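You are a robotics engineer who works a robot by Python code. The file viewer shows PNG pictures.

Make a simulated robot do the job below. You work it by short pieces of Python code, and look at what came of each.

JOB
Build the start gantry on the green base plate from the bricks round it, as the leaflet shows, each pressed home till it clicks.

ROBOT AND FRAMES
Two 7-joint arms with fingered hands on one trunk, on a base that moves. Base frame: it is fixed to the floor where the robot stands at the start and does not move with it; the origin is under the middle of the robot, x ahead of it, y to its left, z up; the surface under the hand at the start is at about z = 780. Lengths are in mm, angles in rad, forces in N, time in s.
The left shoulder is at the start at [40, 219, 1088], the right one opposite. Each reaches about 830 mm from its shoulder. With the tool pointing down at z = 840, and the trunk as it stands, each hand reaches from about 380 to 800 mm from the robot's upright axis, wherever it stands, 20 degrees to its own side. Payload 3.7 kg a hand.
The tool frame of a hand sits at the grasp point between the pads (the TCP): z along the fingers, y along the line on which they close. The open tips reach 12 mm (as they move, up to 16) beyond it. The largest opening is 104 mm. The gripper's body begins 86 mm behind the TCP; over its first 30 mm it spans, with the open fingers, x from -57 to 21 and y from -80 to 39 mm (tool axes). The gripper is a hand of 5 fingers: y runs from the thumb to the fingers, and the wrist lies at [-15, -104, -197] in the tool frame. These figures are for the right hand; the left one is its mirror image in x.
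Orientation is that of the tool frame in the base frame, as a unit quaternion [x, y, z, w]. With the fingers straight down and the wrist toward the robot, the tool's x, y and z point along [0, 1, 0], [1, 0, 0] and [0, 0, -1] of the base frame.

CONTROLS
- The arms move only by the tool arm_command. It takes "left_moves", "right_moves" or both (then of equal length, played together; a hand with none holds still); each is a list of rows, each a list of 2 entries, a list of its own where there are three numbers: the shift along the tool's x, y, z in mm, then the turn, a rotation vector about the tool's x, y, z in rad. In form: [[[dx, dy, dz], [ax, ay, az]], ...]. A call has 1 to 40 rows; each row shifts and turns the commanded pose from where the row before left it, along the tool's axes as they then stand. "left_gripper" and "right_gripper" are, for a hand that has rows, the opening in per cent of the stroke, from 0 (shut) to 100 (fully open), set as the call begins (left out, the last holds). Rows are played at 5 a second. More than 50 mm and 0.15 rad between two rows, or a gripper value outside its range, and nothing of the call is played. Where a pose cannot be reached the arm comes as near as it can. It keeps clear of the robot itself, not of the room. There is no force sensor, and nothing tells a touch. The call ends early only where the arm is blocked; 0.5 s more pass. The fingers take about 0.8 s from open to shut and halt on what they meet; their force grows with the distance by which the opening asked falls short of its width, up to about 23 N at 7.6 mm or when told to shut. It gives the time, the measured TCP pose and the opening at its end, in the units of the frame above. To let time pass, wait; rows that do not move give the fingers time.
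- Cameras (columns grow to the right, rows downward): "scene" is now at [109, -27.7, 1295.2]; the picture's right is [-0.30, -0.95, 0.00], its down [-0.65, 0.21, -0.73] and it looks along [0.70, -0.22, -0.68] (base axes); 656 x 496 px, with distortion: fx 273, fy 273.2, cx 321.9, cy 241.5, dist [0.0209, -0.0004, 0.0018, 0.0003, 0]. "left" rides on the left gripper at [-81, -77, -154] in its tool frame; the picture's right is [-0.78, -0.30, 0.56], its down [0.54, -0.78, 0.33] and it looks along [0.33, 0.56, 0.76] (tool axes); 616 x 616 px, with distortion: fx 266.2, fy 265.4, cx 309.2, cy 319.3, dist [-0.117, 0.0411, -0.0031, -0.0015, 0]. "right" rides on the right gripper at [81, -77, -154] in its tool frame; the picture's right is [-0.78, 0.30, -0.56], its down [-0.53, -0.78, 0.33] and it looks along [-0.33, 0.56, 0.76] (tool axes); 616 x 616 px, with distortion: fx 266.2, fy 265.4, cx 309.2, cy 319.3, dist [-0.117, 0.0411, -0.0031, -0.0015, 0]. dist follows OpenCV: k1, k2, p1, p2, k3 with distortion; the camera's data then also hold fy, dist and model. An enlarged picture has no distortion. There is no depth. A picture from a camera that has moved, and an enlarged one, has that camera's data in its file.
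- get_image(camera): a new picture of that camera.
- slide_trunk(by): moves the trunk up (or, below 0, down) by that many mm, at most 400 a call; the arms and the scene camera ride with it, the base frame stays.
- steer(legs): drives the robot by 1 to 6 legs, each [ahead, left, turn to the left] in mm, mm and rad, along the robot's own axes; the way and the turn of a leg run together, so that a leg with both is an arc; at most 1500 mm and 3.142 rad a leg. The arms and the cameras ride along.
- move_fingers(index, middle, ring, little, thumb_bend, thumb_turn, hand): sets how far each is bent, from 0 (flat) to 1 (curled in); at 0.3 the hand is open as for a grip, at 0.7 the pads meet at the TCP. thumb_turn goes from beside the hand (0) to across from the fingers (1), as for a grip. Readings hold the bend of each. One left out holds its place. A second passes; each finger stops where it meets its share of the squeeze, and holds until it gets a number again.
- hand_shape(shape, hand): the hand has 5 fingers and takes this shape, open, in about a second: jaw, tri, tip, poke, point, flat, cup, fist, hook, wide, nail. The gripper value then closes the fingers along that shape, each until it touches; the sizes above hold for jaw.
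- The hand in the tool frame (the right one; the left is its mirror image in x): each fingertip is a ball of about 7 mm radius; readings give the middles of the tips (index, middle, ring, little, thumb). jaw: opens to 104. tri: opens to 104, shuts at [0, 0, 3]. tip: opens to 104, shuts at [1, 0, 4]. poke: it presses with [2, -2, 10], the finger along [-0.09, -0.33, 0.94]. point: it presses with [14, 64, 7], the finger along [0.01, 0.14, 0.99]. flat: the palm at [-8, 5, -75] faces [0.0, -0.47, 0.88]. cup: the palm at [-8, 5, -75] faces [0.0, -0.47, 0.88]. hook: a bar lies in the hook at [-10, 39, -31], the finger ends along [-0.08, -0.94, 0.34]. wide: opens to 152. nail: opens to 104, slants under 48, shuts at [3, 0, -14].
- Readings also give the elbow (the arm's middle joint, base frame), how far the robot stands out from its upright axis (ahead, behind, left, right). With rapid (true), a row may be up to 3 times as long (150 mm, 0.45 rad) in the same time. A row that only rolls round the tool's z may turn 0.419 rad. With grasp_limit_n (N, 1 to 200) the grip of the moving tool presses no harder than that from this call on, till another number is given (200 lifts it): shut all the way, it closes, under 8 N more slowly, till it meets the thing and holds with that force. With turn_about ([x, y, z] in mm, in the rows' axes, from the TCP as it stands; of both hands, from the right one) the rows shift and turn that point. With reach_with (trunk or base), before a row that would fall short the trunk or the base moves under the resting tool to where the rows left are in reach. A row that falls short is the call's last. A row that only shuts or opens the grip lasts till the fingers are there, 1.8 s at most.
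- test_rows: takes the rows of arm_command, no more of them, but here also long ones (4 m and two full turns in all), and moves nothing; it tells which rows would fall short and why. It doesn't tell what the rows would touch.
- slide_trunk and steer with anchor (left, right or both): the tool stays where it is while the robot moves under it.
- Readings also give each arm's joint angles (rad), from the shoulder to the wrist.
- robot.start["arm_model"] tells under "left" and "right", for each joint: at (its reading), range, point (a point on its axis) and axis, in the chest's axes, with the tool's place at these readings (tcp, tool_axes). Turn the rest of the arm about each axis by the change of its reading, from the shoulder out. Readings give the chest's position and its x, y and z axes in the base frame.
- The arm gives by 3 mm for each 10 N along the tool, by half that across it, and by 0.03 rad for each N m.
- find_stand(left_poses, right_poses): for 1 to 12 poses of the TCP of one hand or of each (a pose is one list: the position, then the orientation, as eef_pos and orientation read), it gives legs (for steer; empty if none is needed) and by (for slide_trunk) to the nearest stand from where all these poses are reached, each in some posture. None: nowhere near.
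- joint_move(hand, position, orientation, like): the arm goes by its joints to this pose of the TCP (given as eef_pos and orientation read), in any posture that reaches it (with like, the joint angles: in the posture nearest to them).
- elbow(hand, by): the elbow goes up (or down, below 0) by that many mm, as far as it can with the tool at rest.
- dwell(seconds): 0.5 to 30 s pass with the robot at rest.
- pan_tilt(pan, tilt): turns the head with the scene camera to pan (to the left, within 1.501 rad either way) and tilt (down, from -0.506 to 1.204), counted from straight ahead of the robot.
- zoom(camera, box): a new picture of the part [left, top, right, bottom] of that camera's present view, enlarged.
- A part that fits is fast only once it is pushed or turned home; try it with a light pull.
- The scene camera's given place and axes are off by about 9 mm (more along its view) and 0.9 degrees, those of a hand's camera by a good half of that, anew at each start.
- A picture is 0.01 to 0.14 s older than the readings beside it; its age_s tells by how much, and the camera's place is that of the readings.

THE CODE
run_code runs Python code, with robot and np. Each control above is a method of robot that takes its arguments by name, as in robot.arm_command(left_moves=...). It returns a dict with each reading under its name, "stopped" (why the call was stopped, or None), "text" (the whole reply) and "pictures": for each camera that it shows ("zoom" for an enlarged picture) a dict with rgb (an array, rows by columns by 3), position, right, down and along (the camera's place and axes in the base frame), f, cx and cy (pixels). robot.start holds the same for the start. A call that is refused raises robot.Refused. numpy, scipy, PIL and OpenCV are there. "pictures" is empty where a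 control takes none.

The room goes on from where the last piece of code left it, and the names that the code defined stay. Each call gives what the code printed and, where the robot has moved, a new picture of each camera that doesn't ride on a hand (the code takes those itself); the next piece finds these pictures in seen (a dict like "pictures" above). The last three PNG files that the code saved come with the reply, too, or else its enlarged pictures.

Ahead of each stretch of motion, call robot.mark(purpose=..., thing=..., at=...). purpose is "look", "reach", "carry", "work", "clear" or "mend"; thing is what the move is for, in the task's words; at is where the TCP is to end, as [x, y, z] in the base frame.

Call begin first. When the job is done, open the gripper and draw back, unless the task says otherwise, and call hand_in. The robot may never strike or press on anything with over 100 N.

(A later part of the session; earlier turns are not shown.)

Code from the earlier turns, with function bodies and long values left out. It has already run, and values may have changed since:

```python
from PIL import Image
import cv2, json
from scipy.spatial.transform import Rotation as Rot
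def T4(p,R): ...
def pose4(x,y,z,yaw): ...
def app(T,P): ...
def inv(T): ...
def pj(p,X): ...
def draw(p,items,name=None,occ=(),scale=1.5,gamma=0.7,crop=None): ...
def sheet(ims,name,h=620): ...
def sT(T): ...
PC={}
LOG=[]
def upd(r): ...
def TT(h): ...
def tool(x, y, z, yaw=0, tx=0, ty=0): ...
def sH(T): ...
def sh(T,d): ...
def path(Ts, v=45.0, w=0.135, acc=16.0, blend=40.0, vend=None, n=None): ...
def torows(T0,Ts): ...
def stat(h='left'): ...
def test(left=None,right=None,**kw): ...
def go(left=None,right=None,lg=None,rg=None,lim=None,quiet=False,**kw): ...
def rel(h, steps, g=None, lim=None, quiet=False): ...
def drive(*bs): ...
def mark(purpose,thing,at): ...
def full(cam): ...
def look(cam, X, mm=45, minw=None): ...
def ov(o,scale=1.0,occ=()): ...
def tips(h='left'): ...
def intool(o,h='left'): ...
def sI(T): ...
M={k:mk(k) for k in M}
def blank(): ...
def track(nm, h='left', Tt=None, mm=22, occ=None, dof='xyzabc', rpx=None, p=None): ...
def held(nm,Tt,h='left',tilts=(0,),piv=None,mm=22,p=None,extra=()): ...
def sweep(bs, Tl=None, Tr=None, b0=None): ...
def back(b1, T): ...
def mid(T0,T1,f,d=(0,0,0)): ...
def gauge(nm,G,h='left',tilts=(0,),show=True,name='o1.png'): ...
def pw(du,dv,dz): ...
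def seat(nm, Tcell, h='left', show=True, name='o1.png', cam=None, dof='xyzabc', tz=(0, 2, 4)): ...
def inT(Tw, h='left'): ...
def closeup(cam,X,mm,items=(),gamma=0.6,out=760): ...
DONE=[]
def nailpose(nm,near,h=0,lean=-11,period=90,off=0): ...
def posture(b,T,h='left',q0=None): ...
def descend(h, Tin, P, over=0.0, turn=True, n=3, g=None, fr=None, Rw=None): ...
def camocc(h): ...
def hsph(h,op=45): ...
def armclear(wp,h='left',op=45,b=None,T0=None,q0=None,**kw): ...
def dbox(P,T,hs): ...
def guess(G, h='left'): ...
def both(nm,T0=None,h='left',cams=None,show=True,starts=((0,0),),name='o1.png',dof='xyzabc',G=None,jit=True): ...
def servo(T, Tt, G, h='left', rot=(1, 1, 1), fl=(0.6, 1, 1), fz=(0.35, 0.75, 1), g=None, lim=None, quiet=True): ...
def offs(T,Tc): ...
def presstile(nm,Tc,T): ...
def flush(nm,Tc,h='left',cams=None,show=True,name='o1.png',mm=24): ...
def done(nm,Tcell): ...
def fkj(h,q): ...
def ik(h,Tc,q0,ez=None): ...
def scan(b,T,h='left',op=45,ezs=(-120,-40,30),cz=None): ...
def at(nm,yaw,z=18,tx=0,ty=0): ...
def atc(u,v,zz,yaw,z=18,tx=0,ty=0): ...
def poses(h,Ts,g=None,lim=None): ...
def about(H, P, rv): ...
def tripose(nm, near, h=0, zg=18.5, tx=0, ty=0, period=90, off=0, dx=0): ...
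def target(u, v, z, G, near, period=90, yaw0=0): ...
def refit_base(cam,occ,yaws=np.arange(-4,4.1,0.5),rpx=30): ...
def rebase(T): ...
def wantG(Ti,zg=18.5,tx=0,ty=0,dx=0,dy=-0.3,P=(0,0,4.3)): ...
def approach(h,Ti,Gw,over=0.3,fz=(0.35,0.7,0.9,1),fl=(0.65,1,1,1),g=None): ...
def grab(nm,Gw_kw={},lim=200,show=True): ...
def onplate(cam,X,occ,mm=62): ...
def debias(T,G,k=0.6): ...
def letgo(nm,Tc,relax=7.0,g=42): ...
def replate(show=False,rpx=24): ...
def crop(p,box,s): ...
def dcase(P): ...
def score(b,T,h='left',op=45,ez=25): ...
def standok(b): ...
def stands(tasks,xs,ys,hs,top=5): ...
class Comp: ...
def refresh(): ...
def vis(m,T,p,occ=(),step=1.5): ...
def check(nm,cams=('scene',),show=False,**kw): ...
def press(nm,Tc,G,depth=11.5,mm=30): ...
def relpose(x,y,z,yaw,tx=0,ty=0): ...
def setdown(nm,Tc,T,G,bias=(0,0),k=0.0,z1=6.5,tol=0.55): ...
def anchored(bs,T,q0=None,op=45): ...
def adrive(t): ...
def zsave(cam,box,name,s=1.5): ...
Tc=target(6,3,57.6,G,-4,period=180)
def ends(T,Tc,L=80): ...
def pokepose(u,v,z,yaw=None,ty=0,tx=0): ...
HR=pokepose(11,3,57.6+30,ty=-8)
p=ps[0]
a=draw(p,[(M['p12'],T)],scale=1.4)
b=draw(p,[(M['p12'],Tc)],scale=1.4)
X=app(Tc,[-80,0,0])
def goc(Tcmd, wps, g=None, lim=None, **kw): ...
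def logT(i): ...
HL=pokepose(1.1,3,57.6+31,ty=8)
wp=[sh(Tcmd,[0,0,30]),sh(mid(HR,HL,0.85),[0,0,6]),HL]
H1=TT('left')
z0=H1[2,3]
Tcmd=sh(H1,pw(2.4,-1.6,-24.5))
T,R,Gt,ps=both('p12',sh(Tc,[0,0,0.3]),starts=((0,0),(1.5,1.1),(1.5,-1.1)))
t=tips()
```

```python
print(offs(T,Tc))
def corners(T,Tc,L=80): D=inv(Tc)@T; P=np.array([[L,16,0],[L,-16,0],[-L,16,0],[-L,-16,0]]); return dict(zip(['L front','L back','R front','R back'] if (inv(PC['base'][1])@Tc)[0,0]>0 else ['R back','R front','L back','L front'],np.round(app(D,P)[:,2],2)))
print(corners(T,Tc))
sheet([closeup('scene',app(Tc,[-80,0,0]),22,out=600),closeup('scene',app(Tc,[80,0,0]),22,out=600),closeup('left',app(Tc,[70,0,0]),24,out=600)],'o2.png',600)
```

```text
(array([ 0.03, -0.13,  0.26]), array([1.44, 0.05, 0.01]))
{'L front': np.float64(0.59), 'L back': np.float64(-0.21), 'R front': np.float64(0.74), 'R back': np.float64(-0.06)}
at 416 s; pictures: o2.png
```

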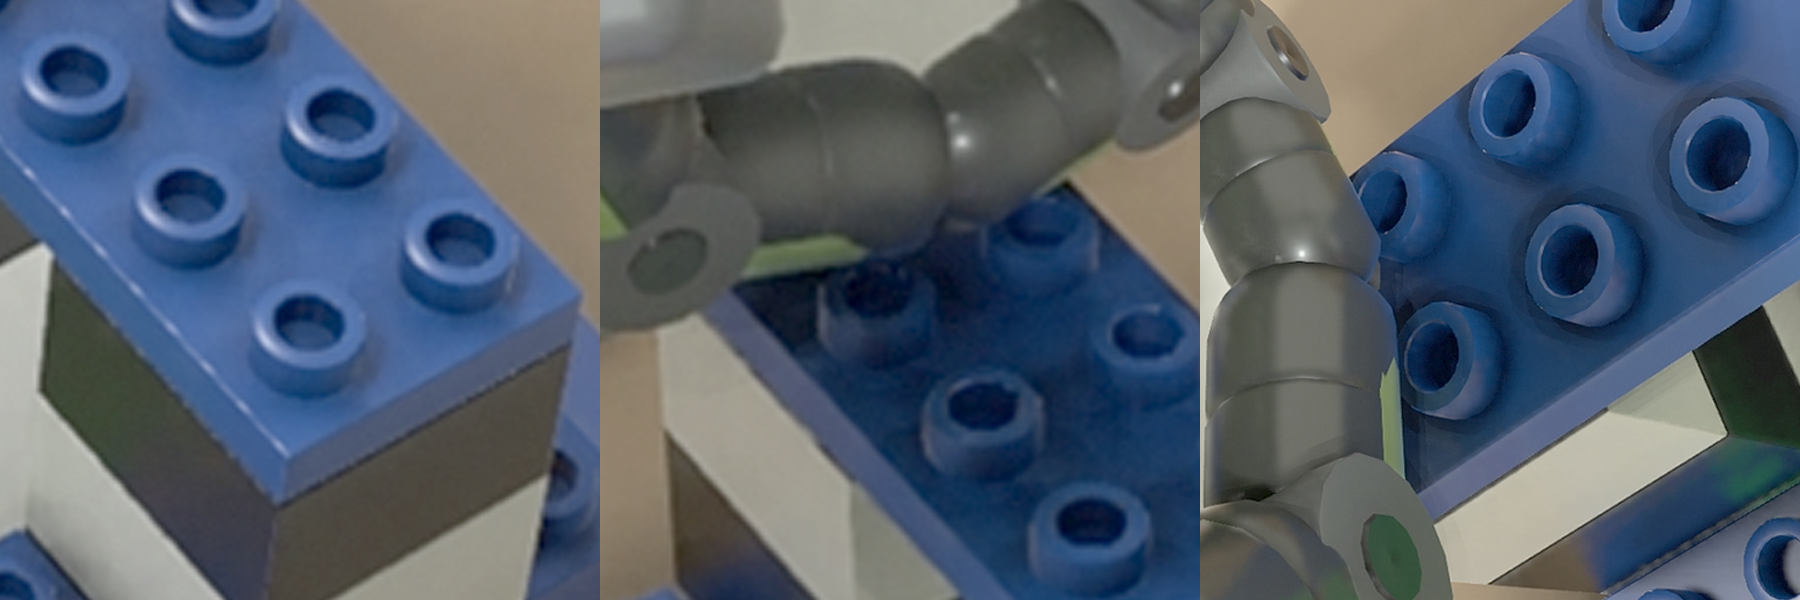

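```python
st=[pw(0,0,8),pw(0,-1,8.5),pw(-1,-4,0.5),pw(0,-1,-5),[0,0,-4.5],[0,0,-4],[0,0,-3.5],[0,0,0]]
rel('left',st,g=0,lim=200); Tcmd=sh(Tcmd,np.sum(np.array(st,float),0))
T,R,Gt,ps=both('p12',sh(Tc,[0,0,0.2])); print(ends(T,Tc),corners(T,Tc)); t=tips(); print('tips in plate',app(inv(Gt),t[[0,4]]),t[[0,4]].ravel())
sheet([closeup('scene',app(Tc,[-80,0,0]),22,out=600),closeup('scene',app(Tc,[80,0,0]),22,out=600),closeup('left',app(Tc,[70,0,0]),24,out=600)],'o2.png',600)
```

```text
t 417.4 left [478.2 -551.6 846.4] yaw -4.1 zdir(1.4 7.9) w 0.1 q [1.229, 1.377, -1.337, 1.977, 1.159, -0.894, 0.291] elb [88.4, -488.6, 1064.4] base [132.5, -1028.7, 0.307] chest z 1087.2
p12 u 95.97 v 48.19 z 57.62 yaw -0.04 tilt(0.18 0.14) q 0.89 [0.86, 0.87] | in tool [-84.10 4.13 -9.60] yaw -0.16 tilt(8.09 0.68)
[[ 0.03 -0.25 -0.22]
 [ 0.03 -0.12  0.27]] {'L front': np.float64(-0.26), 'L back': np.float64(-0.19), 'R front': np.float64(0.23), 'R back': np.float64(0.31)}
tips in plate [[77.42  1.41 15.97]
 [80.46 10.22 18.12]] [ -5.2   2.7 -14.5  -1.9  -6.1 -16.3]
at 417 s; pictures: scene, o1.png, o2.png
```

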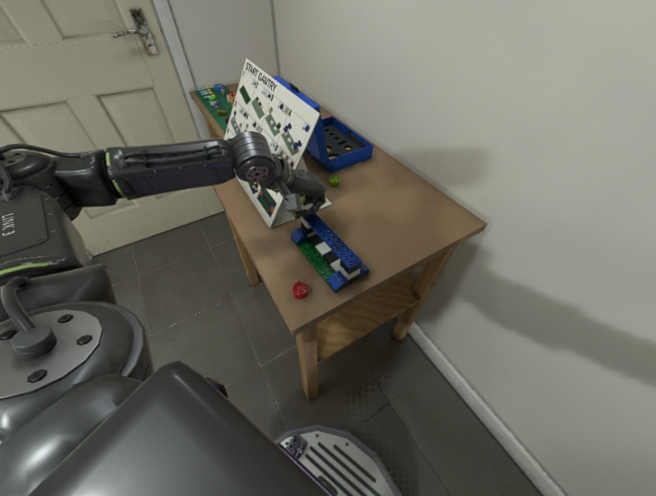

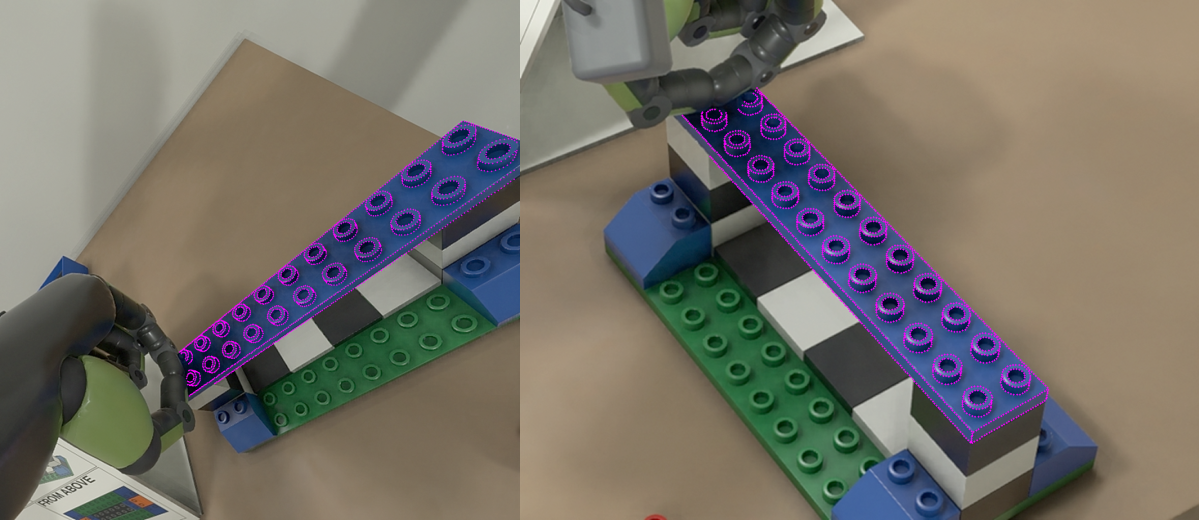

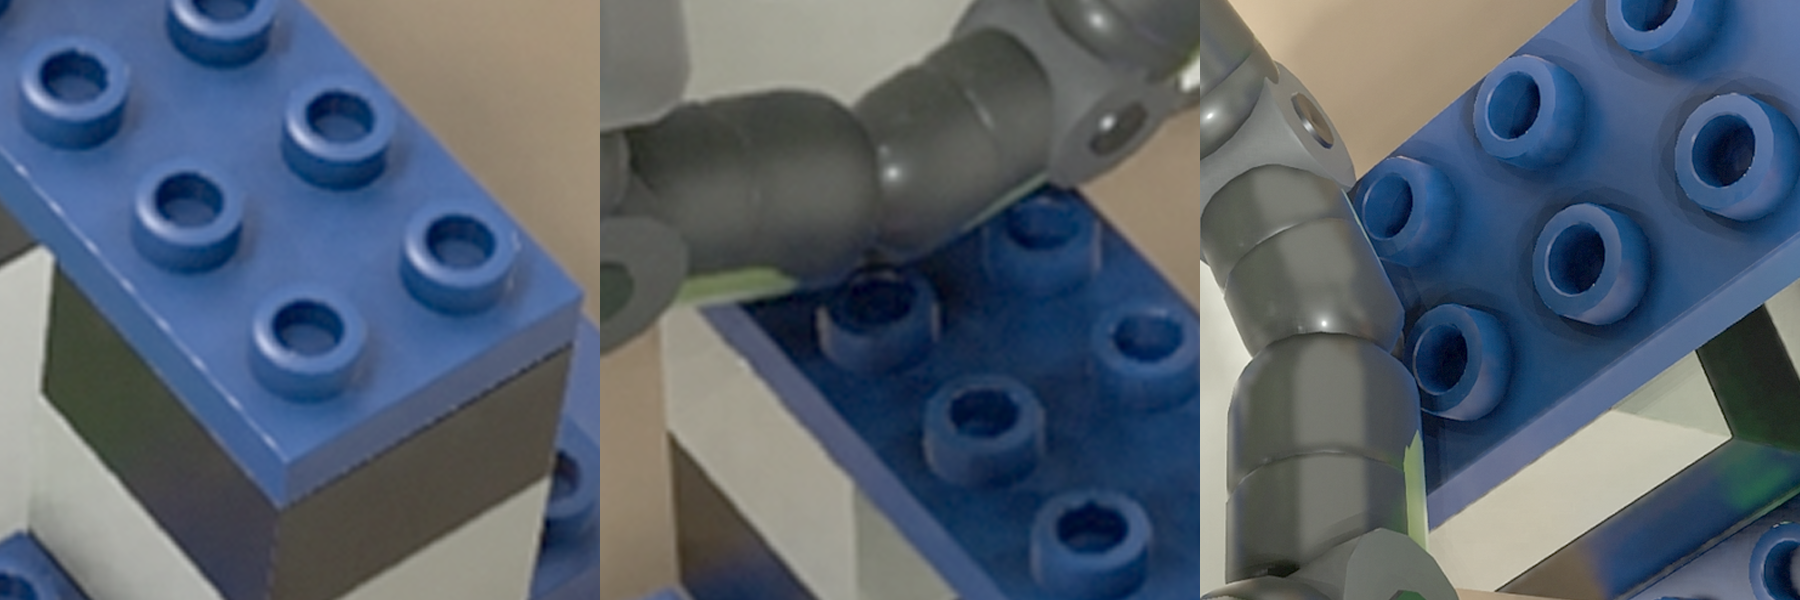

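```python
HR=pokepose(10.95,3-3.0/16,57.6+27,ty=-2); wp=[sh(Tcmd,[0,0,28]),sh(mid(HL,HR,0.85),[0,0,3]),HR]
mark('work','long blue plate',sh(HR,[0,0,-11]))
goc(Tcmd,wp,g=0,v=30,acc=12,vend=7,blend=12)
T,R,Gt,ps=both('p12',sh(Tc,[0,0,0.2])); print(ends(T,Tc),corners(T,Tc)); t=tips(); print('tips in plate',app(inv(Gt),t[[0,4]]),t[[0,4]].ravel())
sheet([closeup('scene',app(Tc,[-80,0,0]),22,out=600),closeup('left',app(Tc,[-80,0,0]),24,out=600)],'o2.png',600)
```

```text
t 419.6 left [469.2 -712.4 855.2] yaw -4.0 zdir(-0.2 -2.0) w 0.1 q [1.251, 1.194, -1.339, 2.286, 1.014, -1.096, 0.813] elb [143.3, -494.9, 1047.7] base [132.6, -1028.7, 0.307] chest z 1086.1
p12 u 95.84 v 47.96 z 58.13 yaw 0.16 tilt(-0.32 -0.33) q 0.86 [0.82, 0.87] | in tool [77.68 0.89 8.29] yaw -0.20 tilt(-2.39 0.17)
[[ 0.16  0.26  0.97]
 [ 0.16 -0.19  0.08]] {'L front': np.float64(1.06), 'L back': np.float64(0.88), 'R front': np.float64(0.18), 'R back': np.float64(-0.01)}
tips in plate [[-81.67  -2.55  26.02]
 [-79.18   7.15  27.3 ]] [ -5.    3.8 -14.3  -2.6  -5.9 -15.7]
at 420 s; pictures: scene, o1.png, o2.png
```

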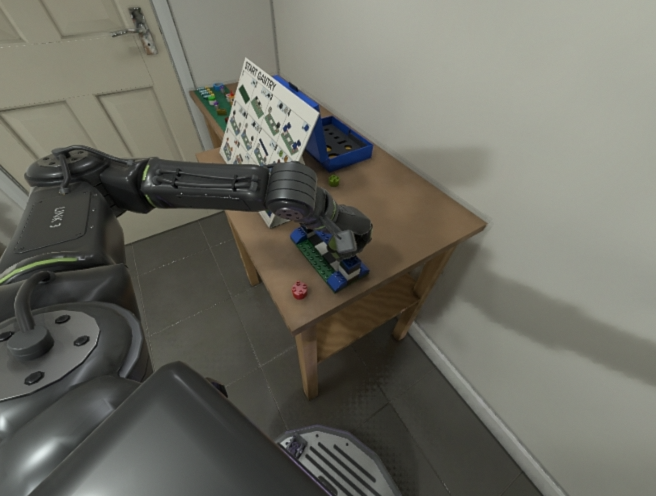

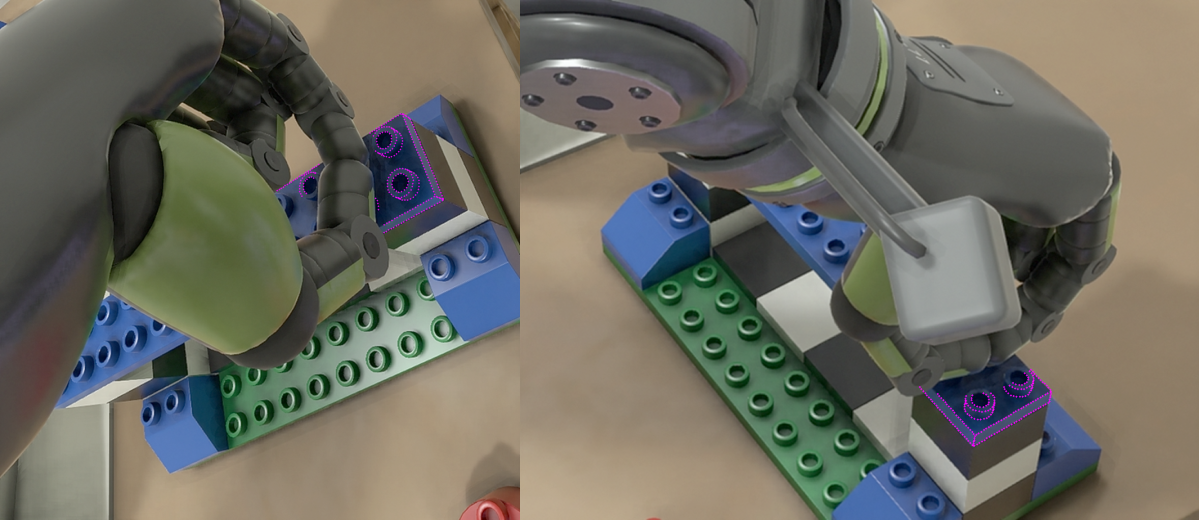

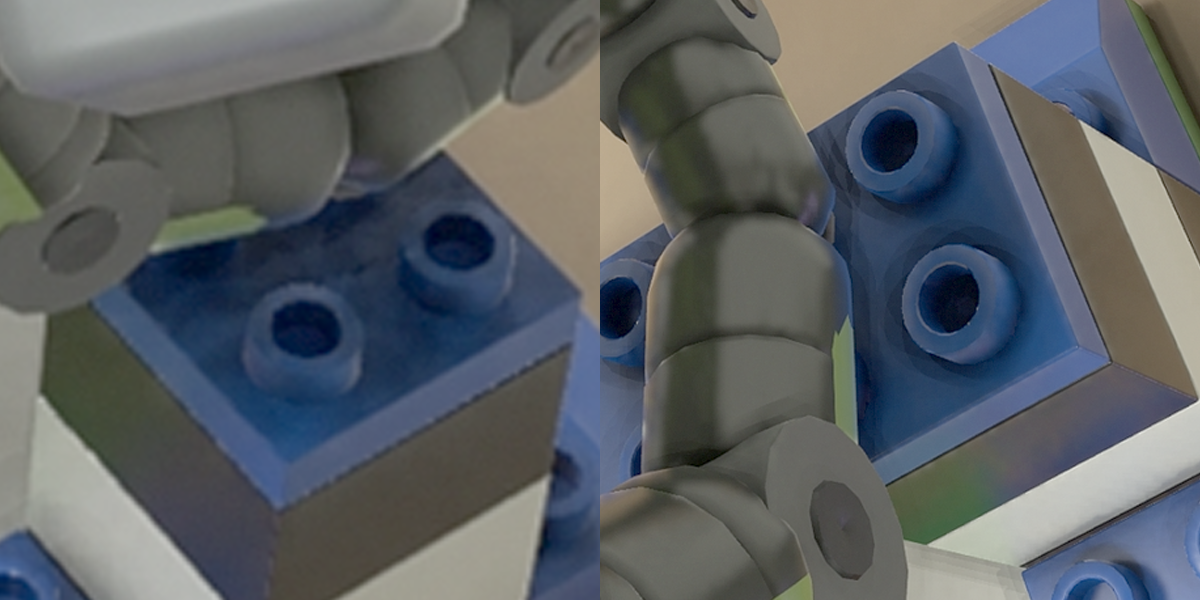

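```python
H1=TT('left'); st=[pw(-1.0,-1.0,-4.5),pw(-0.5,-0.6,-5),[0,0,-4],[0,0,-4],[0,0,-3.5],[0,0,0]]
rel('left',st,g=0,lim=200); Tcmd=sh(H1,np.sum(np.array(st,float),0))
T,R,Gt,ps=both('p12',sh(Tc,[0,0,0.1]),show=False); print(ends(T,Tc),corners(T,Tc)); t=tips(); print('tips in plate',app(inv(Gt),t[[0,4]]),t[[0,4]].ravel())
sheet([closeup('scene',app(Tc,[-80,0,0]),22,out=600),closeup('left',app(Tc,[-80,0,0]),24,out=600)],'o2.png',600)
for near,tx,ty in ((106,0,0),(106,-8,0),(106,-15,0),(106,-12,6)):
    H=tripose('green',near,zg=18.5,tx=tx,ty=ty); print(tx,ty,sH(H))
    for b in [(300,-1120,4),(260,-1080,15),(230,-1060,20)]: scan(b,H,ezs=(-60,0))
```

```text
t 421.0 left [468.7 -711.9 846.5] yaw -4.0 zdir(0.4 -1.8) w 0.1 q [1.216, 1.203, -1.347, 2.283, 0.969, -1.059, 0.817] elb [138.2, -494.0, 1046.2] base [132.5, -1028.6, 0.307] chest z 1085.7
p12 u 95.71 v 48.01 z 57.83 yaw 0.28 tilt(-0.42 -0.35) q 0.83 [0.83, 0.89] | in tool [75.79 2.24 -1.67] yaw -0.32 tilt(-2.48 0.89)
[[ 0.29  0.37  0.82]
 [ 0.3  -0.4  -0.36]] {'L front': np.float64(0.91), 'L back': np.float64(0.72), 'R front': np.float64(-0.26), 'R back': np.float64(-0.46)}
tips in plate [[-80.25  -0.65  16.53]
 [-77.27   8.84  16.96]] [ -5.1   3.6 -14.7  -2.2  -5.9 -15.4]
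0 0 [666.0 -430.3 798.9] yaw 106.5 zdir(0.0 0.0)
   rel 413 662 yaw 103 reach 518 hand 6(12) | ez  -60 e0 j6:0.42 arm 5 | ez    0 e0 j3:0.58 arm 2
   rel 560 522 yaw 92 reach 554 hand 6(12) | ez  -60 e0 j6:0.40 arm 0 | ez    0 e0 j3:0.56 arm -0
   rel 625 443 yaw 87 reach 584 hand 6(12) | ez  -60 e0 j6:0.44 arm 10 | ez   -0 e0 j3:0.41 arm 12
-8 0 [666.1 -430.9 798.8] yaw 106.5 zdir(-2.3 7.6)
   rel 413 662 yaw 103 reach 509 hand 14(12) | ez  -60 e0 j6:0.38 arm 19 | ez    0 e0 j3:0.52 arm 16
   rel 560 522 yaw 92 reach 548 hand 14(12) | ez  -60 e0 j6:0.37 arm 16 | ez   -0 e0 j3:0.50 arm 15
   rel 625 442 yaw 87 reach 581 hand 14(12) | ez  -60 e0 j6:0.42 arm 26 | ez   -0 e0 j3:0.33 arm 29
-15 0 [666.3 -431.4 798.7] yaw 106.5 zdir(-4.2 14.2)
   rel 413 661 yaw 103 reach 504 hand 19(13) | ez  -60 e0 j6:0.34 arm 32 | ez    0 e0 j3:0.46 arm 29
   rel 560 521 yaw 92 reach 546 hand 19(13) | ez  -60 e0 j6:0.33 arm 30 | ez    0 e0 j3:0.42 arm 31
   rel 625 441 yaw 87 reach 580 hand 19(13) | ez  -60 e0 j6:0.40 arm 42 | ez   -0 e0 j3:0.21 arm 47
-12 6 [666.6 -431.1 798.8] yaw 105.9 zdir(-9.1 9.7)
   rel 414 662 yaw 102 reach 523 hand 15(13) | ez  -60 e0 j6:0.31 arm 30 | ez    0 e0 j3:0.48 arm 26
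   rel 561 522 yaw 91 reach 565 hand 15(13) | ez  -60 e0 j6:0.32 arm 31 | ez    0 e0 j3:0.38 arm 32
   rel 625 442 yaw 86 reach 599 hand 15(13) | ez  -60 e0 j6:0.42 arm 50 | ez  -10 e0 j3:0.01 arm 56
at 421 s; pictures: scene, o2.png
```

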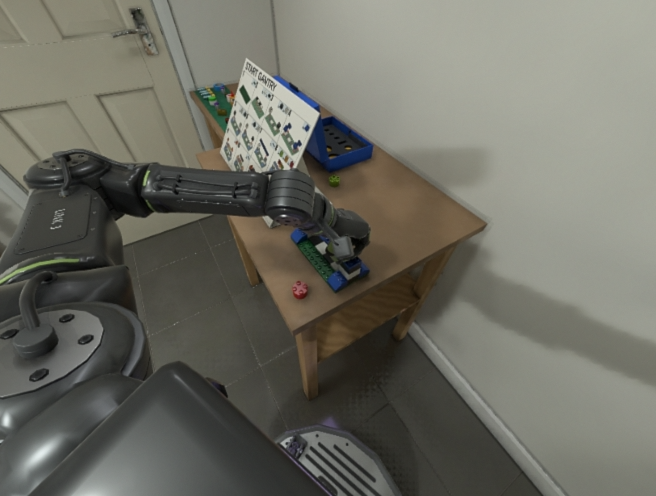

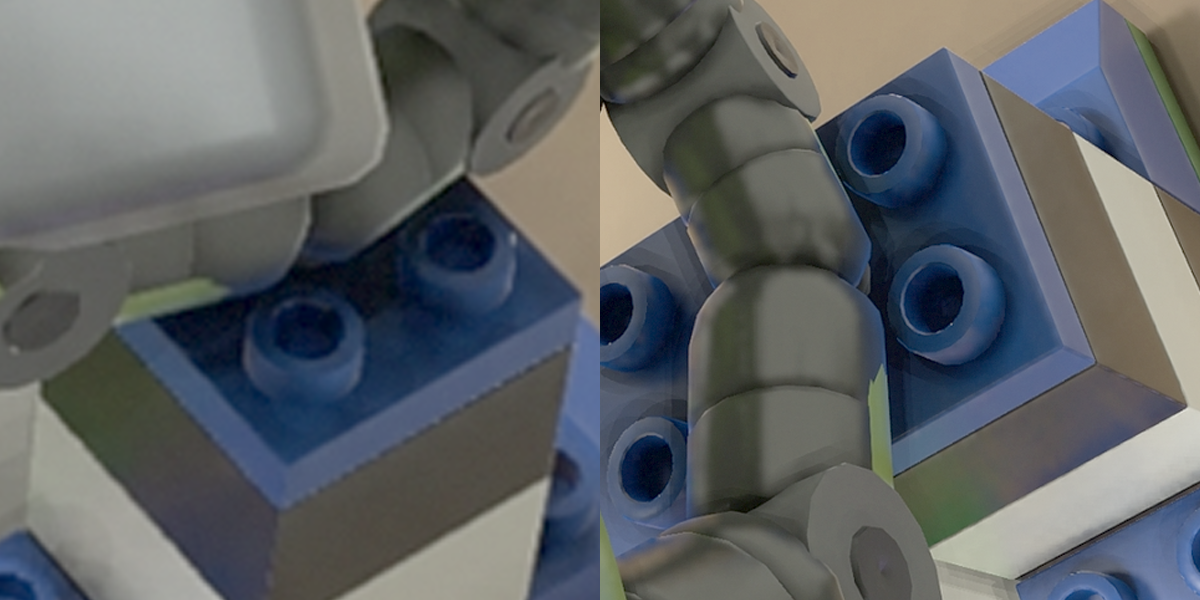

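```python
def rpose(nm,psi,h=0,zg=18.5,tx=0,ty=0):
    T=PC[nm][1]; H=tool(0,0,0,psi,tx,ty); H[:3,3]=T[:3,3]+[0,0,zg-4.3+h]-H[:3,:3]@[0,0,4.3]; return H
for b in [(310,-1125,2),(330,-1100,10),(290,-1080,12)]:
    print(b,round(standok(b)))
    for psi in (106,120,135):
        scan(b,rpose('green',psi,tx=-5),op=38,ezs=(-60,0))
p=look('scene',[[620,-430,780],[620,-430,1000]],70); Image.fromarray(draw(p,[],scale=1.6)).save('o1.png')
```

```text
(310, -1125, 2) 40
   rel 380 681 yaw 104 reach 503 hand 12(12) | ez  -60 e0 j6:0.41 arm 14 | ez   -0 e0 j3:0.53 arm 11
   rel 380 681 yaw 118 reach 529 hand 15(12) | ez  -60 e0 j6:0.29 arm 18 | ez   -0 e0 j6:0.47 arm 14
   rel 380 682 yaw 133 reach 559 hand 19(12) | ez  -60 e0 j6:0.19 arm 24 | ez    0 e0 j6:0.40 arm 23
(330, -1100, 10) -8
   rel 447 601 yaw 96 reach 492 hand 12(12) | ez  -60 e0 j6:0.35 arm 2 | ez   -0 e0 j6:0.52 arm -1
   rel 447 601 yaw 110 reach 519 hand 15(12) | ez  -60 e0 j6:0.23 arm 6 | ez   -0 e0 j6:0.42 arm 1
   rel 447 601 yaw 125 reach 550 hand 19(12) | ez  -60 e0 j6:0.14 arm 7 | ez    0 e0 j6:0.34 arm 5
(290, -1080, 12) 28
   rel 503 557 yaw 94 reach 516 hand 12(12) | ez  -60 e0 j6:0.34 arm -1 | ez    0 e0 j6:0.51 arm -3
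   rel 503 557 yaw 108 reach 543 hand 15(12) | ez  -60 e0 j6:0.23 arm 6 | ez    0 e0 j6:0.43 arm 2
   rel 503 557 yaw 123 reach 574 hand 19(12) | ez  -60 e0 j6:0.15 arm 12 | ez   -0 e0 j6:0.38 arm 14
at 421 s; pictures: o1.png
```

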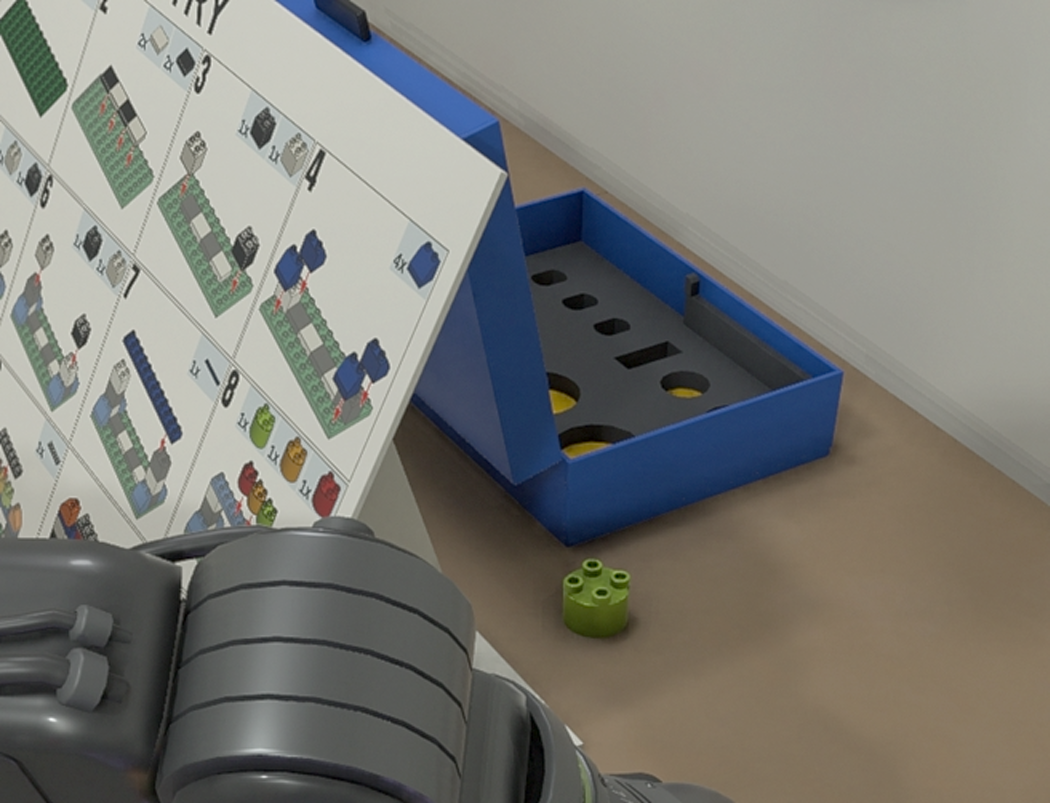

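```python
for psi in (106,120):
    H=rpose('green',psi,tx=-5)
    stands([H,sh(H,[10,-30,60])],range(220,401,30),range(-1240,-1079,30),(-20,-10,0,10),top=5)
```

```text
(72, (310, -1240, -20), 72, [72, 85])
(69, (340, -1240, -20), 76, [69, 84])
(68, (400, -1240, -20), 65, [68, 79])
(68, (370, -1240, -20), 79, [68, 85])
(66, (250, -1210, -20), 94, [66, 77])
(83, (370, -1240, -20), 79, [83, 94])
(81, (400, -1240, -20), 65, [81, 94])
(73, (310, -1210, -20), 102, [73, 84])
(70, (340, -1210, -20), 106, [70, 83])
(70, (340, -1240, -20), 76, [70, 95])
at 421 s; pictures: none, as the robot has not moved
```

```python
for b in [(280,-1180,-15),(260,-1170,-12),(230,-1160,-12),(200,-1140,-10)]:
    print(b,round(standok(b)))
    for psi in (106,118):
        scan(b,rpose('green',psi,tx=-5),op=38,ezs=(-100,-60,0))
```

```text
(280, -1180, -15) 98
   rel 179 824 yaw 121 reach 538 hand 12(12) | ez -100 e0 j6:0.49 arm 55 | ez  -60 e0 j3:0.14 arm 47 | ez   -0 e0 j6:0.75 arm 43
   rel 179 824 yaw 133 reach 558 hand 14(12) | ez -100 e0 j6:0.39 arm 65 | ez  -17 e0 j3:0.05 arm 50 | ez   -0 e0 j6:0.66 arm 50
(260, -1170, -12) 89
   rel 243 808 yaw 118 reach 545 hand 12(12) | ez -100 e0 j6:0.47 arm 52 | ez  -60 e0 j6:0.55 arm 44 | ez   -7 e0 j6:0.71 arm 40
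   rel 244 808 yaw 130 reach 566 hand 14(12) | ez -100 e0 j6:0.37 arm 62 | ez  -60 e0 j6:0.45 arm 51 | ez   -0 e0 j3:0.27 arm 48
(230, -1160, -12) 95
   rel 275 804 yaw 118 reach 557 hand 12(12) | ez -100 e0 j6:0.47 arm 51 | ez  -60 e0 j6:0.55 arm 44 | ez   -0 e0 j3:0.30 arm 40
   rel 275 804 yaw 130 reach 578 hand 14(12) | ez -100 e0 j6:0.38 arm 64 | ez  -60 e0 j6:0.46 arm 53 | ez    0 e0 j3:0.28 arm 51
(200, -1140, -10) 100
   rel 336 779 yaw 116 reach 567 hand 12(12) | ez -100 e0 j6:0.44 arm 49 | ez  -60 e0 j6:0.53 arm 40 | ez   -0 e0 j3:0.38 arm 37
   rel 336 779 yaw 128 reach 589 hand 14(12) | ez -100 e0 j6:0.38 arm 64 | ez  -60 e0 j6:0.46 arm 51 | ez    0 e0 j3:0.19 arm 52
at 421 s; pictures: none, as the robot has not moved
```

```python
SG=(200,-1140,-10); done('p12',Tc)
Hc=relpose(440,330,930,62); print(sH(Hc),sH(back(SG,Hc))); wp=[sh(Tcmd,[0,0,50]),Hc]; armclear(wp,op=0); sweep([SG],Tl=Hc)
mark('clear','long blue plate',Hc)
goc(Tcmd,wp,g=0,blend=25)
i=DONE.index('p12'); DONE.pop(i); refresh()
T,R,Gt,ps=both('p12',sh(Tc,[0,0,0.1])); print(ends(T,Tc),corners(T,Tc)); DONE.insert(i,'p12'); refresh(); replate()
sheet([closeup('scene',app(Tc,[-80,0,0]),22,out=600),closeup('scene',app(Tc,[80,0,0]),22,out=600)],'o2.png',600)
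```

```text
[452.2 -581.1 930.0] yaw 79.6 zdir(0.0 0.0) [690.6 -891.4 930.0] yaw 52.0 zdir(0.0 0.0)
{'hand leaf': (70, 13, 12)} ik err 0.0 end elbow [ 189.37 -502.1  1088.6 ] q [ 1.57  1.05 -1.42  2.09  1.04 -2.    1.95]
{'left leaf': (56, (132, -1028)), 'left wall': (136, (200, -1140)), 'right wall': (170, (154, -1053)), 'legs': (104, (132, -1028))}
t 424.9 left [450.7 -579.9 932.5] yaw 79.8 zdir(0.1 -0.0) w 0.1 q [1.559, 1.063, -1.417, 2.105, 1.04, -1.998, 1.962] elb [188.7, -501.1, 1094.1] base [132.6, -1028.7, 0.307] chest z 1091.3
p12 u 96.03 v 47.97 z 57.59 yaw 0.00 tilt(-0.05 0.14) q 0.87 [0.75, 0.88] | in tool [-33.67 -49.73 86.67] yaw 83.54 tilt(0.04 0.09)
[[-0.03  0.04  0.06]
 [-0.03  0.03 -0.08]] {'L front': np.float64(0.02), 'L back': np.float64(0.1), 'R front': np.float64(-0.12), 'R back': np.float64(-0.04)}
plate [474.72 -636.81 780.34] yaw 86.19 tilt(0.00 0.00) 0.90 was [474.20 -636.14 780.34] yaw 86.13 tilt(0.00 0.00)
at 425 s; pictures: scene, o1.png, o2.png
```

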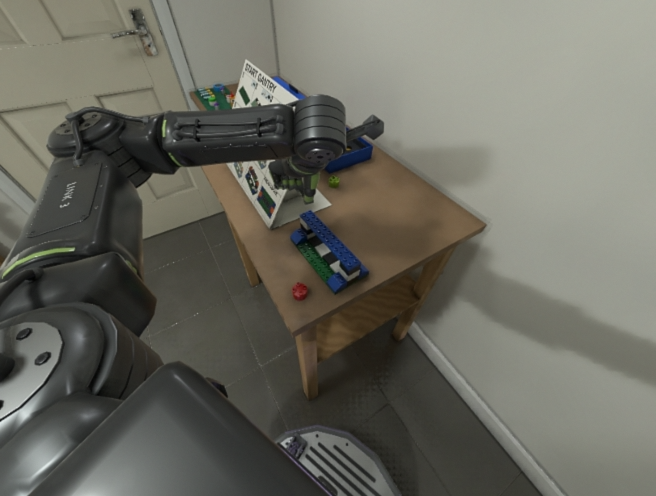

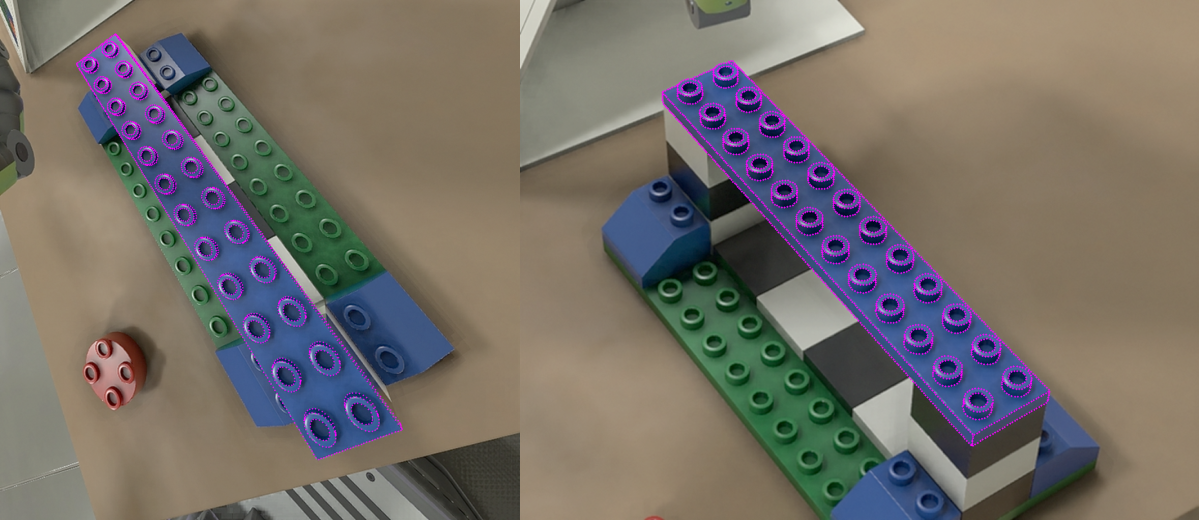

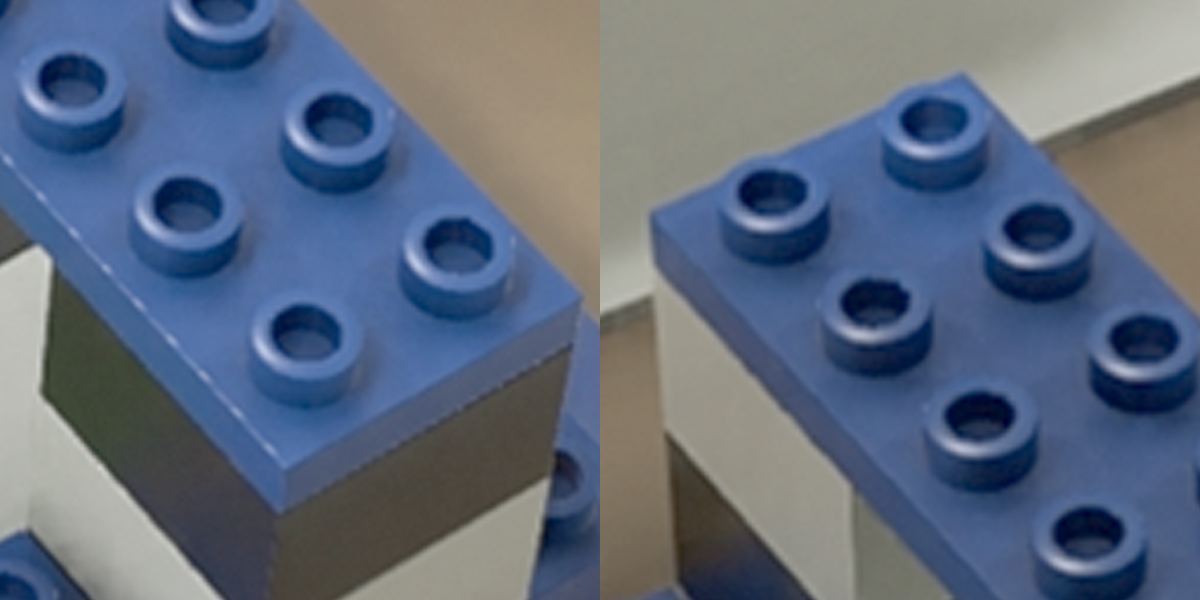

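```python
Hg=rpose('green',110,tx=-5)
mark('reach','green round brick',Hg)
drive(SG); upd(robot.hand_shape(shape='tri',hand='left')); stat()
Hh=sh(Hg,[5,-10,26]); wp=[sh(Hg,[22,-70,60]),Hh]; armclear(wp+[Hg],op=40); test(left=wp+[Hg])
p=robot.get_image(camera='left')['pictures']['left']; Image.fromarray(p['rgb']).save('o2.png')
```

```text
base [203.2, -1139.5, -0.171] t 427.1 out [477.0, 385.0, 553.0, 588.0]
t 428.0 left [688.5 -887.2 930.8] yaw 52.4 zdir(0.1 -0.1) w 94.6 q [1.559, 1.061, -1.419, 2.105, 1.04, -1.998, 1.962] elb [492.2, -697.8, 1092.5] base [203.3, -1139.5, -0.171] chest z 1090.9
{'hand leaf': (94, 11, 2), 'arm leaf': (39, 12, 3), 'hand wall': (98, 8, 0), 'hand case': (12, 12, 12)} ik err 0.0 end elbow [ 428.64 -651.7  1060.73] q [ 1.27  1.3  -1.57  0.85  0.96 -1.41  1.79]
left 13 rows leaflet 94 (row 11, part 2) wall 98
every row is in reach
left fingertips at the last pose, as now bent (base frame): [[656.0, -374.0, 802.0], [640.0, -382.0, 801.0], [648.0, -451.0, 857.0], [637.0, -456.0, 864.0], [688.0, -486.0, 793.0]]
at 428 s; pictures: scene, o2.png
```

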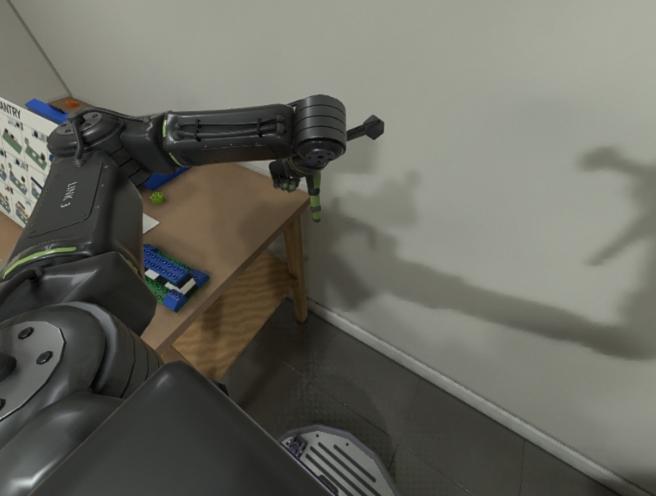

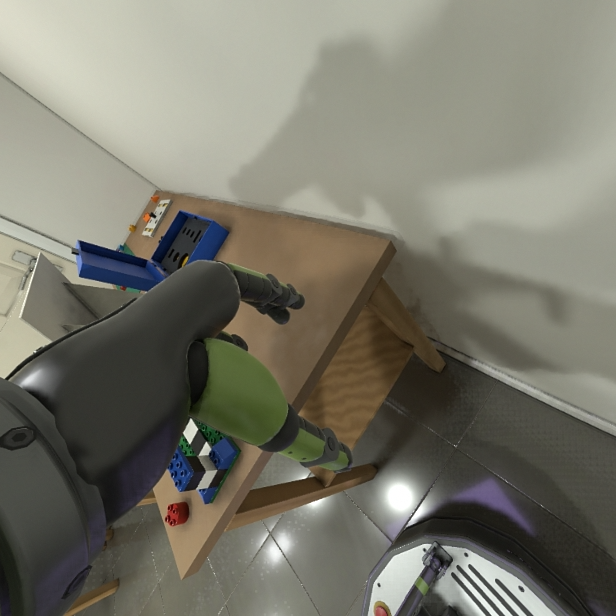

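```python
go(left=wp,lg=39,vend=9,blend=50)
o=track('green'); Ti=intool(o); print(sI(Ti),o['q'],sT(o['T']),tips()[[0,1,4]].ravel())
p=full('left'); 
Tl=pose4(672,-247,911,np.radians(-6.6)); Tl[:3,:3]=Tl[:3,:3]@Rot.from_euler('y',-12,degrees=True).as_matrix()
def boxpts(T,e,n=30):
    P=[]
    for ax in range(3):
        for a in(-1,1):
            for b in(-1,1):
                v=np.zeros((n,3)); v[:,ax]=np.linspace(-1,1,n); v[:,(ax+1)%3]=a; v[:,(ax+2)%3]=b; P.append(v*e)
    return app(T,np.vstack(P))
im=draw(p,[(M['round'],o['T'])],scale=1.4)
for u in (pj(p,np.vstack([boxpts(Tl,[15,127,91]),boxpts(pose4(790,-261.5,805,np.radians(-6.8)),[85,126,26])]))+.5)*1.4-.5:
    if 0<=u[0]<900 and 0<=u[1]<900: cv2.circle(im,(int(u[0]),int(u[1])),1,(0,255,255),-1)
Image.fromarray(im).save('o1.png')
```

```text
t 432.3 left [673.4 -442.0 826.7] yaw 109.8 zdir(-1.8 4.6) w 39.7 q [1.325, 1.316, -1.522, 0.915, 0.909, -1.503, 1.775] elb [423.9, -647.7, 1067.7] base [203.3, -1139.5, -0.171] chest z 1091.8
in tool [0.79 7.89 45.24] yaw -176.84 tilt(0.47 5.31) 0.8374994620246252 [667.40 -430.05 781.73] yaw 16.58 tilt(-0.39 0.22) [ -9.   28.4   4.6   9.1  27.9   4.5   0.1 -28.2   3.6]
at 432 s; pictures: scene, o1.png
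```

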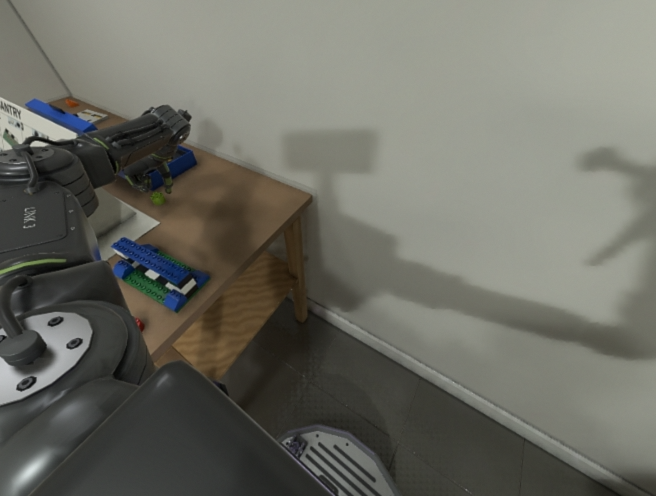

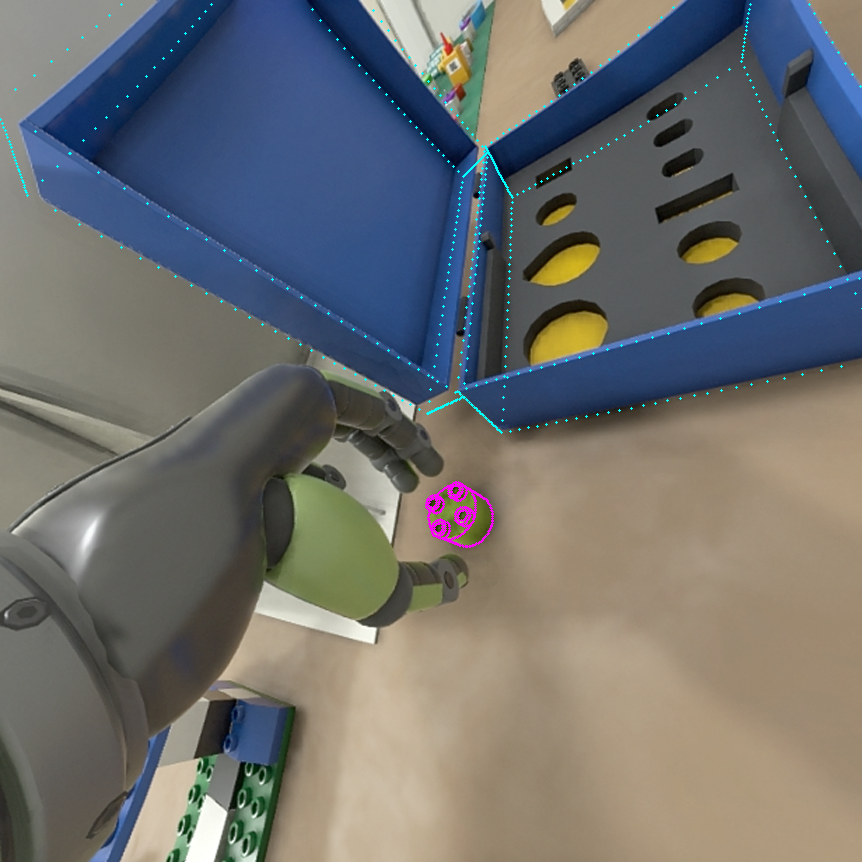

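```python
def wantR(Ti,zg=17.5,tx=0,ty=0,dx=0,dy=0.3,P=(0,0,4.3)):
    a=np.arctan2(Ti[1,0],Ti[0,0]); R=np.array([[np.cos(a),np.sin(a),0],[np.sin(a),-np.cos(a),0],[0,0,-1]]); Rl=Rot.from_rotvec(np.radians([tx,ty,0])).as_matrix().T
    return T4(np.array(P)+Rl@[-dx,dy,zg-4.3],Rl@R)
Gw=wantR(Ti,zg=17.0,tx=-5); approach('left',Ti,Gw,fz=(0.25,0.55,0.8,0.93,1),fl=(0.55,0.95,1,1,1))
rel('left',[[0,0,0]],g=0,lim=12)
o=held('green',Gw); G=intool(o); print('held ',sI(G),'%.2f'%o['q'],tips()[[0,1,4]].ravel()); print(sT(o['T'])); sheet([ov(o,1.0)],'o1.png',520)
```

```text
t 434.7 left [667.7 -430.5 798.3] yaw 109.8 zdir(-1.3 4.7) w 27.1 q [1.251, 1.3, -1.529, 0.86, 0.939, -1.415, 1.792] elb [424.2, -651.1, 1060.2] base [203.3, -1139.5, -0.171] chest z 1091.8
held  in tool [0.24 -0.63 17.77] yaw -176.17 tilt(0.79 5.34) 0.70 [ -9.4  20.5   3.6   8.5  19.6   4.3  -0.1 -19.6   1.8]
[667.77 -431.51 780.83] yaw 15.89 tilt(-1.16 0.11)
at 435 s; pictures: scene, o1.png
```

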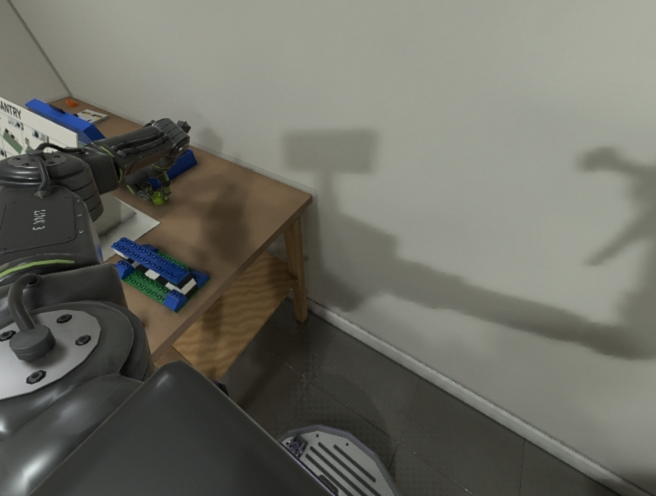

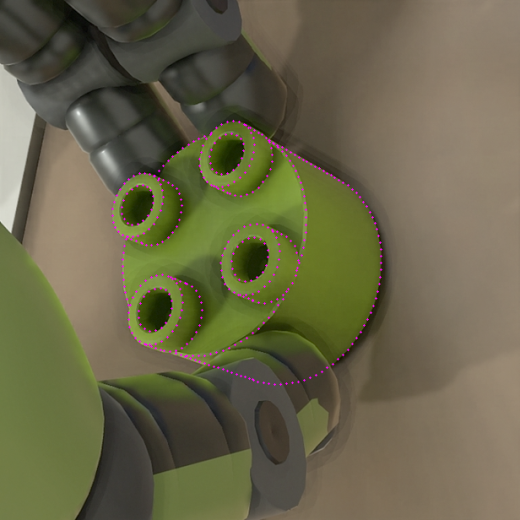

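```python
H0=TT('left'); Tc=target(8,3,64,G,-4); Hp=sh(Tc,pw(0,0,12))@inv(G); print(sH(Hp))
Hm=mid(H0,Hp,0.5); Hm[:3,3]=[590,-610,925]
wp=[sh(H0,[4,-12,40]),sh(mid(H0,Hp,0.1),[25,-50,70]),Hm,sh(Hp,[0,0,35]),Hp]; q=armclear(wp,op=30); test(left=wp,blend=50); scan((203,-1139.5,-9.8),Hp)
```

```text
[471.0 -668.5 880.5] yaw -0.0 zdir(5.3 0.8)
{'hand leaf': (43, 6, 18), 'arm leaf': (39, 0, 3), 'hand case': (19, 0, 12)} ik err 1.8 end elbow [  80.75 -697.88 1179.81] q [ 1.21  2.54 -1.63  2.31  1.72 -0.44 -0.16]
left 18 rows leaflet 43 (row 6, part 18) wall 123
every row is in reach
left fingertips at the last pose, as now bent (base frame): [[491.0, -678.0, 878.0], [491.0, -660.0, 878.0], [458.0, -645.0, 938.0], [457.0, -634.0, 944.0], [451.0, -670.0, 876.0]]
   rel 184 510 yaw 10 reach 284 hand 119(18) | ez -120 e0 j1:0.04 arm 202 | ez   41 e0 j2:0.01 arm 202 | ez   31 e0 j2:0.01 arm 202
at 435 s; pictures: scene
```

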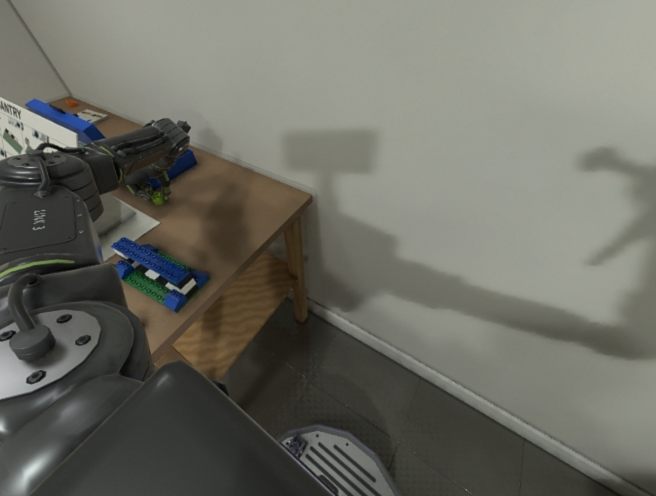

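```python
S2=(20,-930,-5); scan(S2,Hp,ezs=(-60,0))
Hc=relpose(440,370,935,25,-5,0); print(sH(Hc),sH(back(S2,Hc)))
wp=[sh(H0,[4,-12,40]),sh(mid(H0,Hc,0.2),[15,0,70]),Hc]; q=armclear(wp,op=30); sweep([S2],Tl=Hc); armclear([sh(Hp,[0,0,25]),Hp],b=S2,T0=back(S2,Hc),q0=q)
mark('carry','green round brick',Tc@inv(G))
go(left=wp,lim=12,blend=50)
o=held('green',G); G=intool(o); print(sI(G),o['q']); assert o['q']>0.55
drive(S2); replate()
Tc=target(8,3,64,G,-4); Hp=sh(Tc,pw(0,0,12))@inv(G); wp=[sh(Hp,[0,0,25]),Hp]; armclear(wp); print(sH(Hp)); blank()
```

```text
rel 427 300 yaw 5 reach 278 hand 119(18) | ez  -60 e0 j4:0.18 arm 195 | ez   -0 e0 j4:0.18 arm 198
[699.8 -849.8 935.0] yaw 15.2 zdir(4.8 1.3) [490.6 -599.8 935.0] yaw 20.0 zdir(4.7 1.7)
{'hand leaf': (84, 3, 7), 'arm leaf': (39, 0, 3), 'hand wall': (118, 3, 0), 'hand case': (18, 0, 12)} ik err 0.0 end elbow [ 400.04 -636.53 1091.98] q [ 1.51  1.41 -1.4   2.22  0.94 -1.43  1.26]
{'left leaf': (53, (20, -930)), 'left wall': (142, (203, -1139)), 'right wall': (206, (203, -1139)), 'legs': (108, (43, -955))}
{'hand leaf': (59, 0, 20)} ik err 0.0 end elbow [ 181.85 -415.17 1080.61] q [ 1.4   1.38 -1.48  2.33  0.81 -1.2   1.18]
t 438.4 left [700.3 -850.0 936.3] yaw 15.3 zdir(4.8 1.6) w 25.6 q [1.386, 1.398, -1.248, 2.22, 0.934, -1.463, 1.246] elb [400.0, -636.1, 1085.4] base [203.3, -1139.5, -0.171] chest z 1091.4
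in tool [0.43 0.48 18.04] yaw -177.37 tilt(-0.18 4.07) 0.7616912659489523
base [18.6, -935.1, -0.088] t 441.0 out [493.0, 385.0, 597.0, 588.0]
plate [475.13 -636.77 780.34] yaw 86.14 tilt(0.00 0.00) 0.90 was [474.20 -636.14 780.34] yaw 86.13 tilt(0.00 0.00)
{'hand leaf': (63, 0, 20)} ik err 0.0 end elbow [ 173.15 -418.08 1076.23] q [ 1.27  1.41 -1.34  2.3   0.87 -1.17  1.1 ]
[470.3 -668.4 880.7] yaw -1.2 zdir(4.1 -0.3)
at 441 s; pictures: scene, n.png
```

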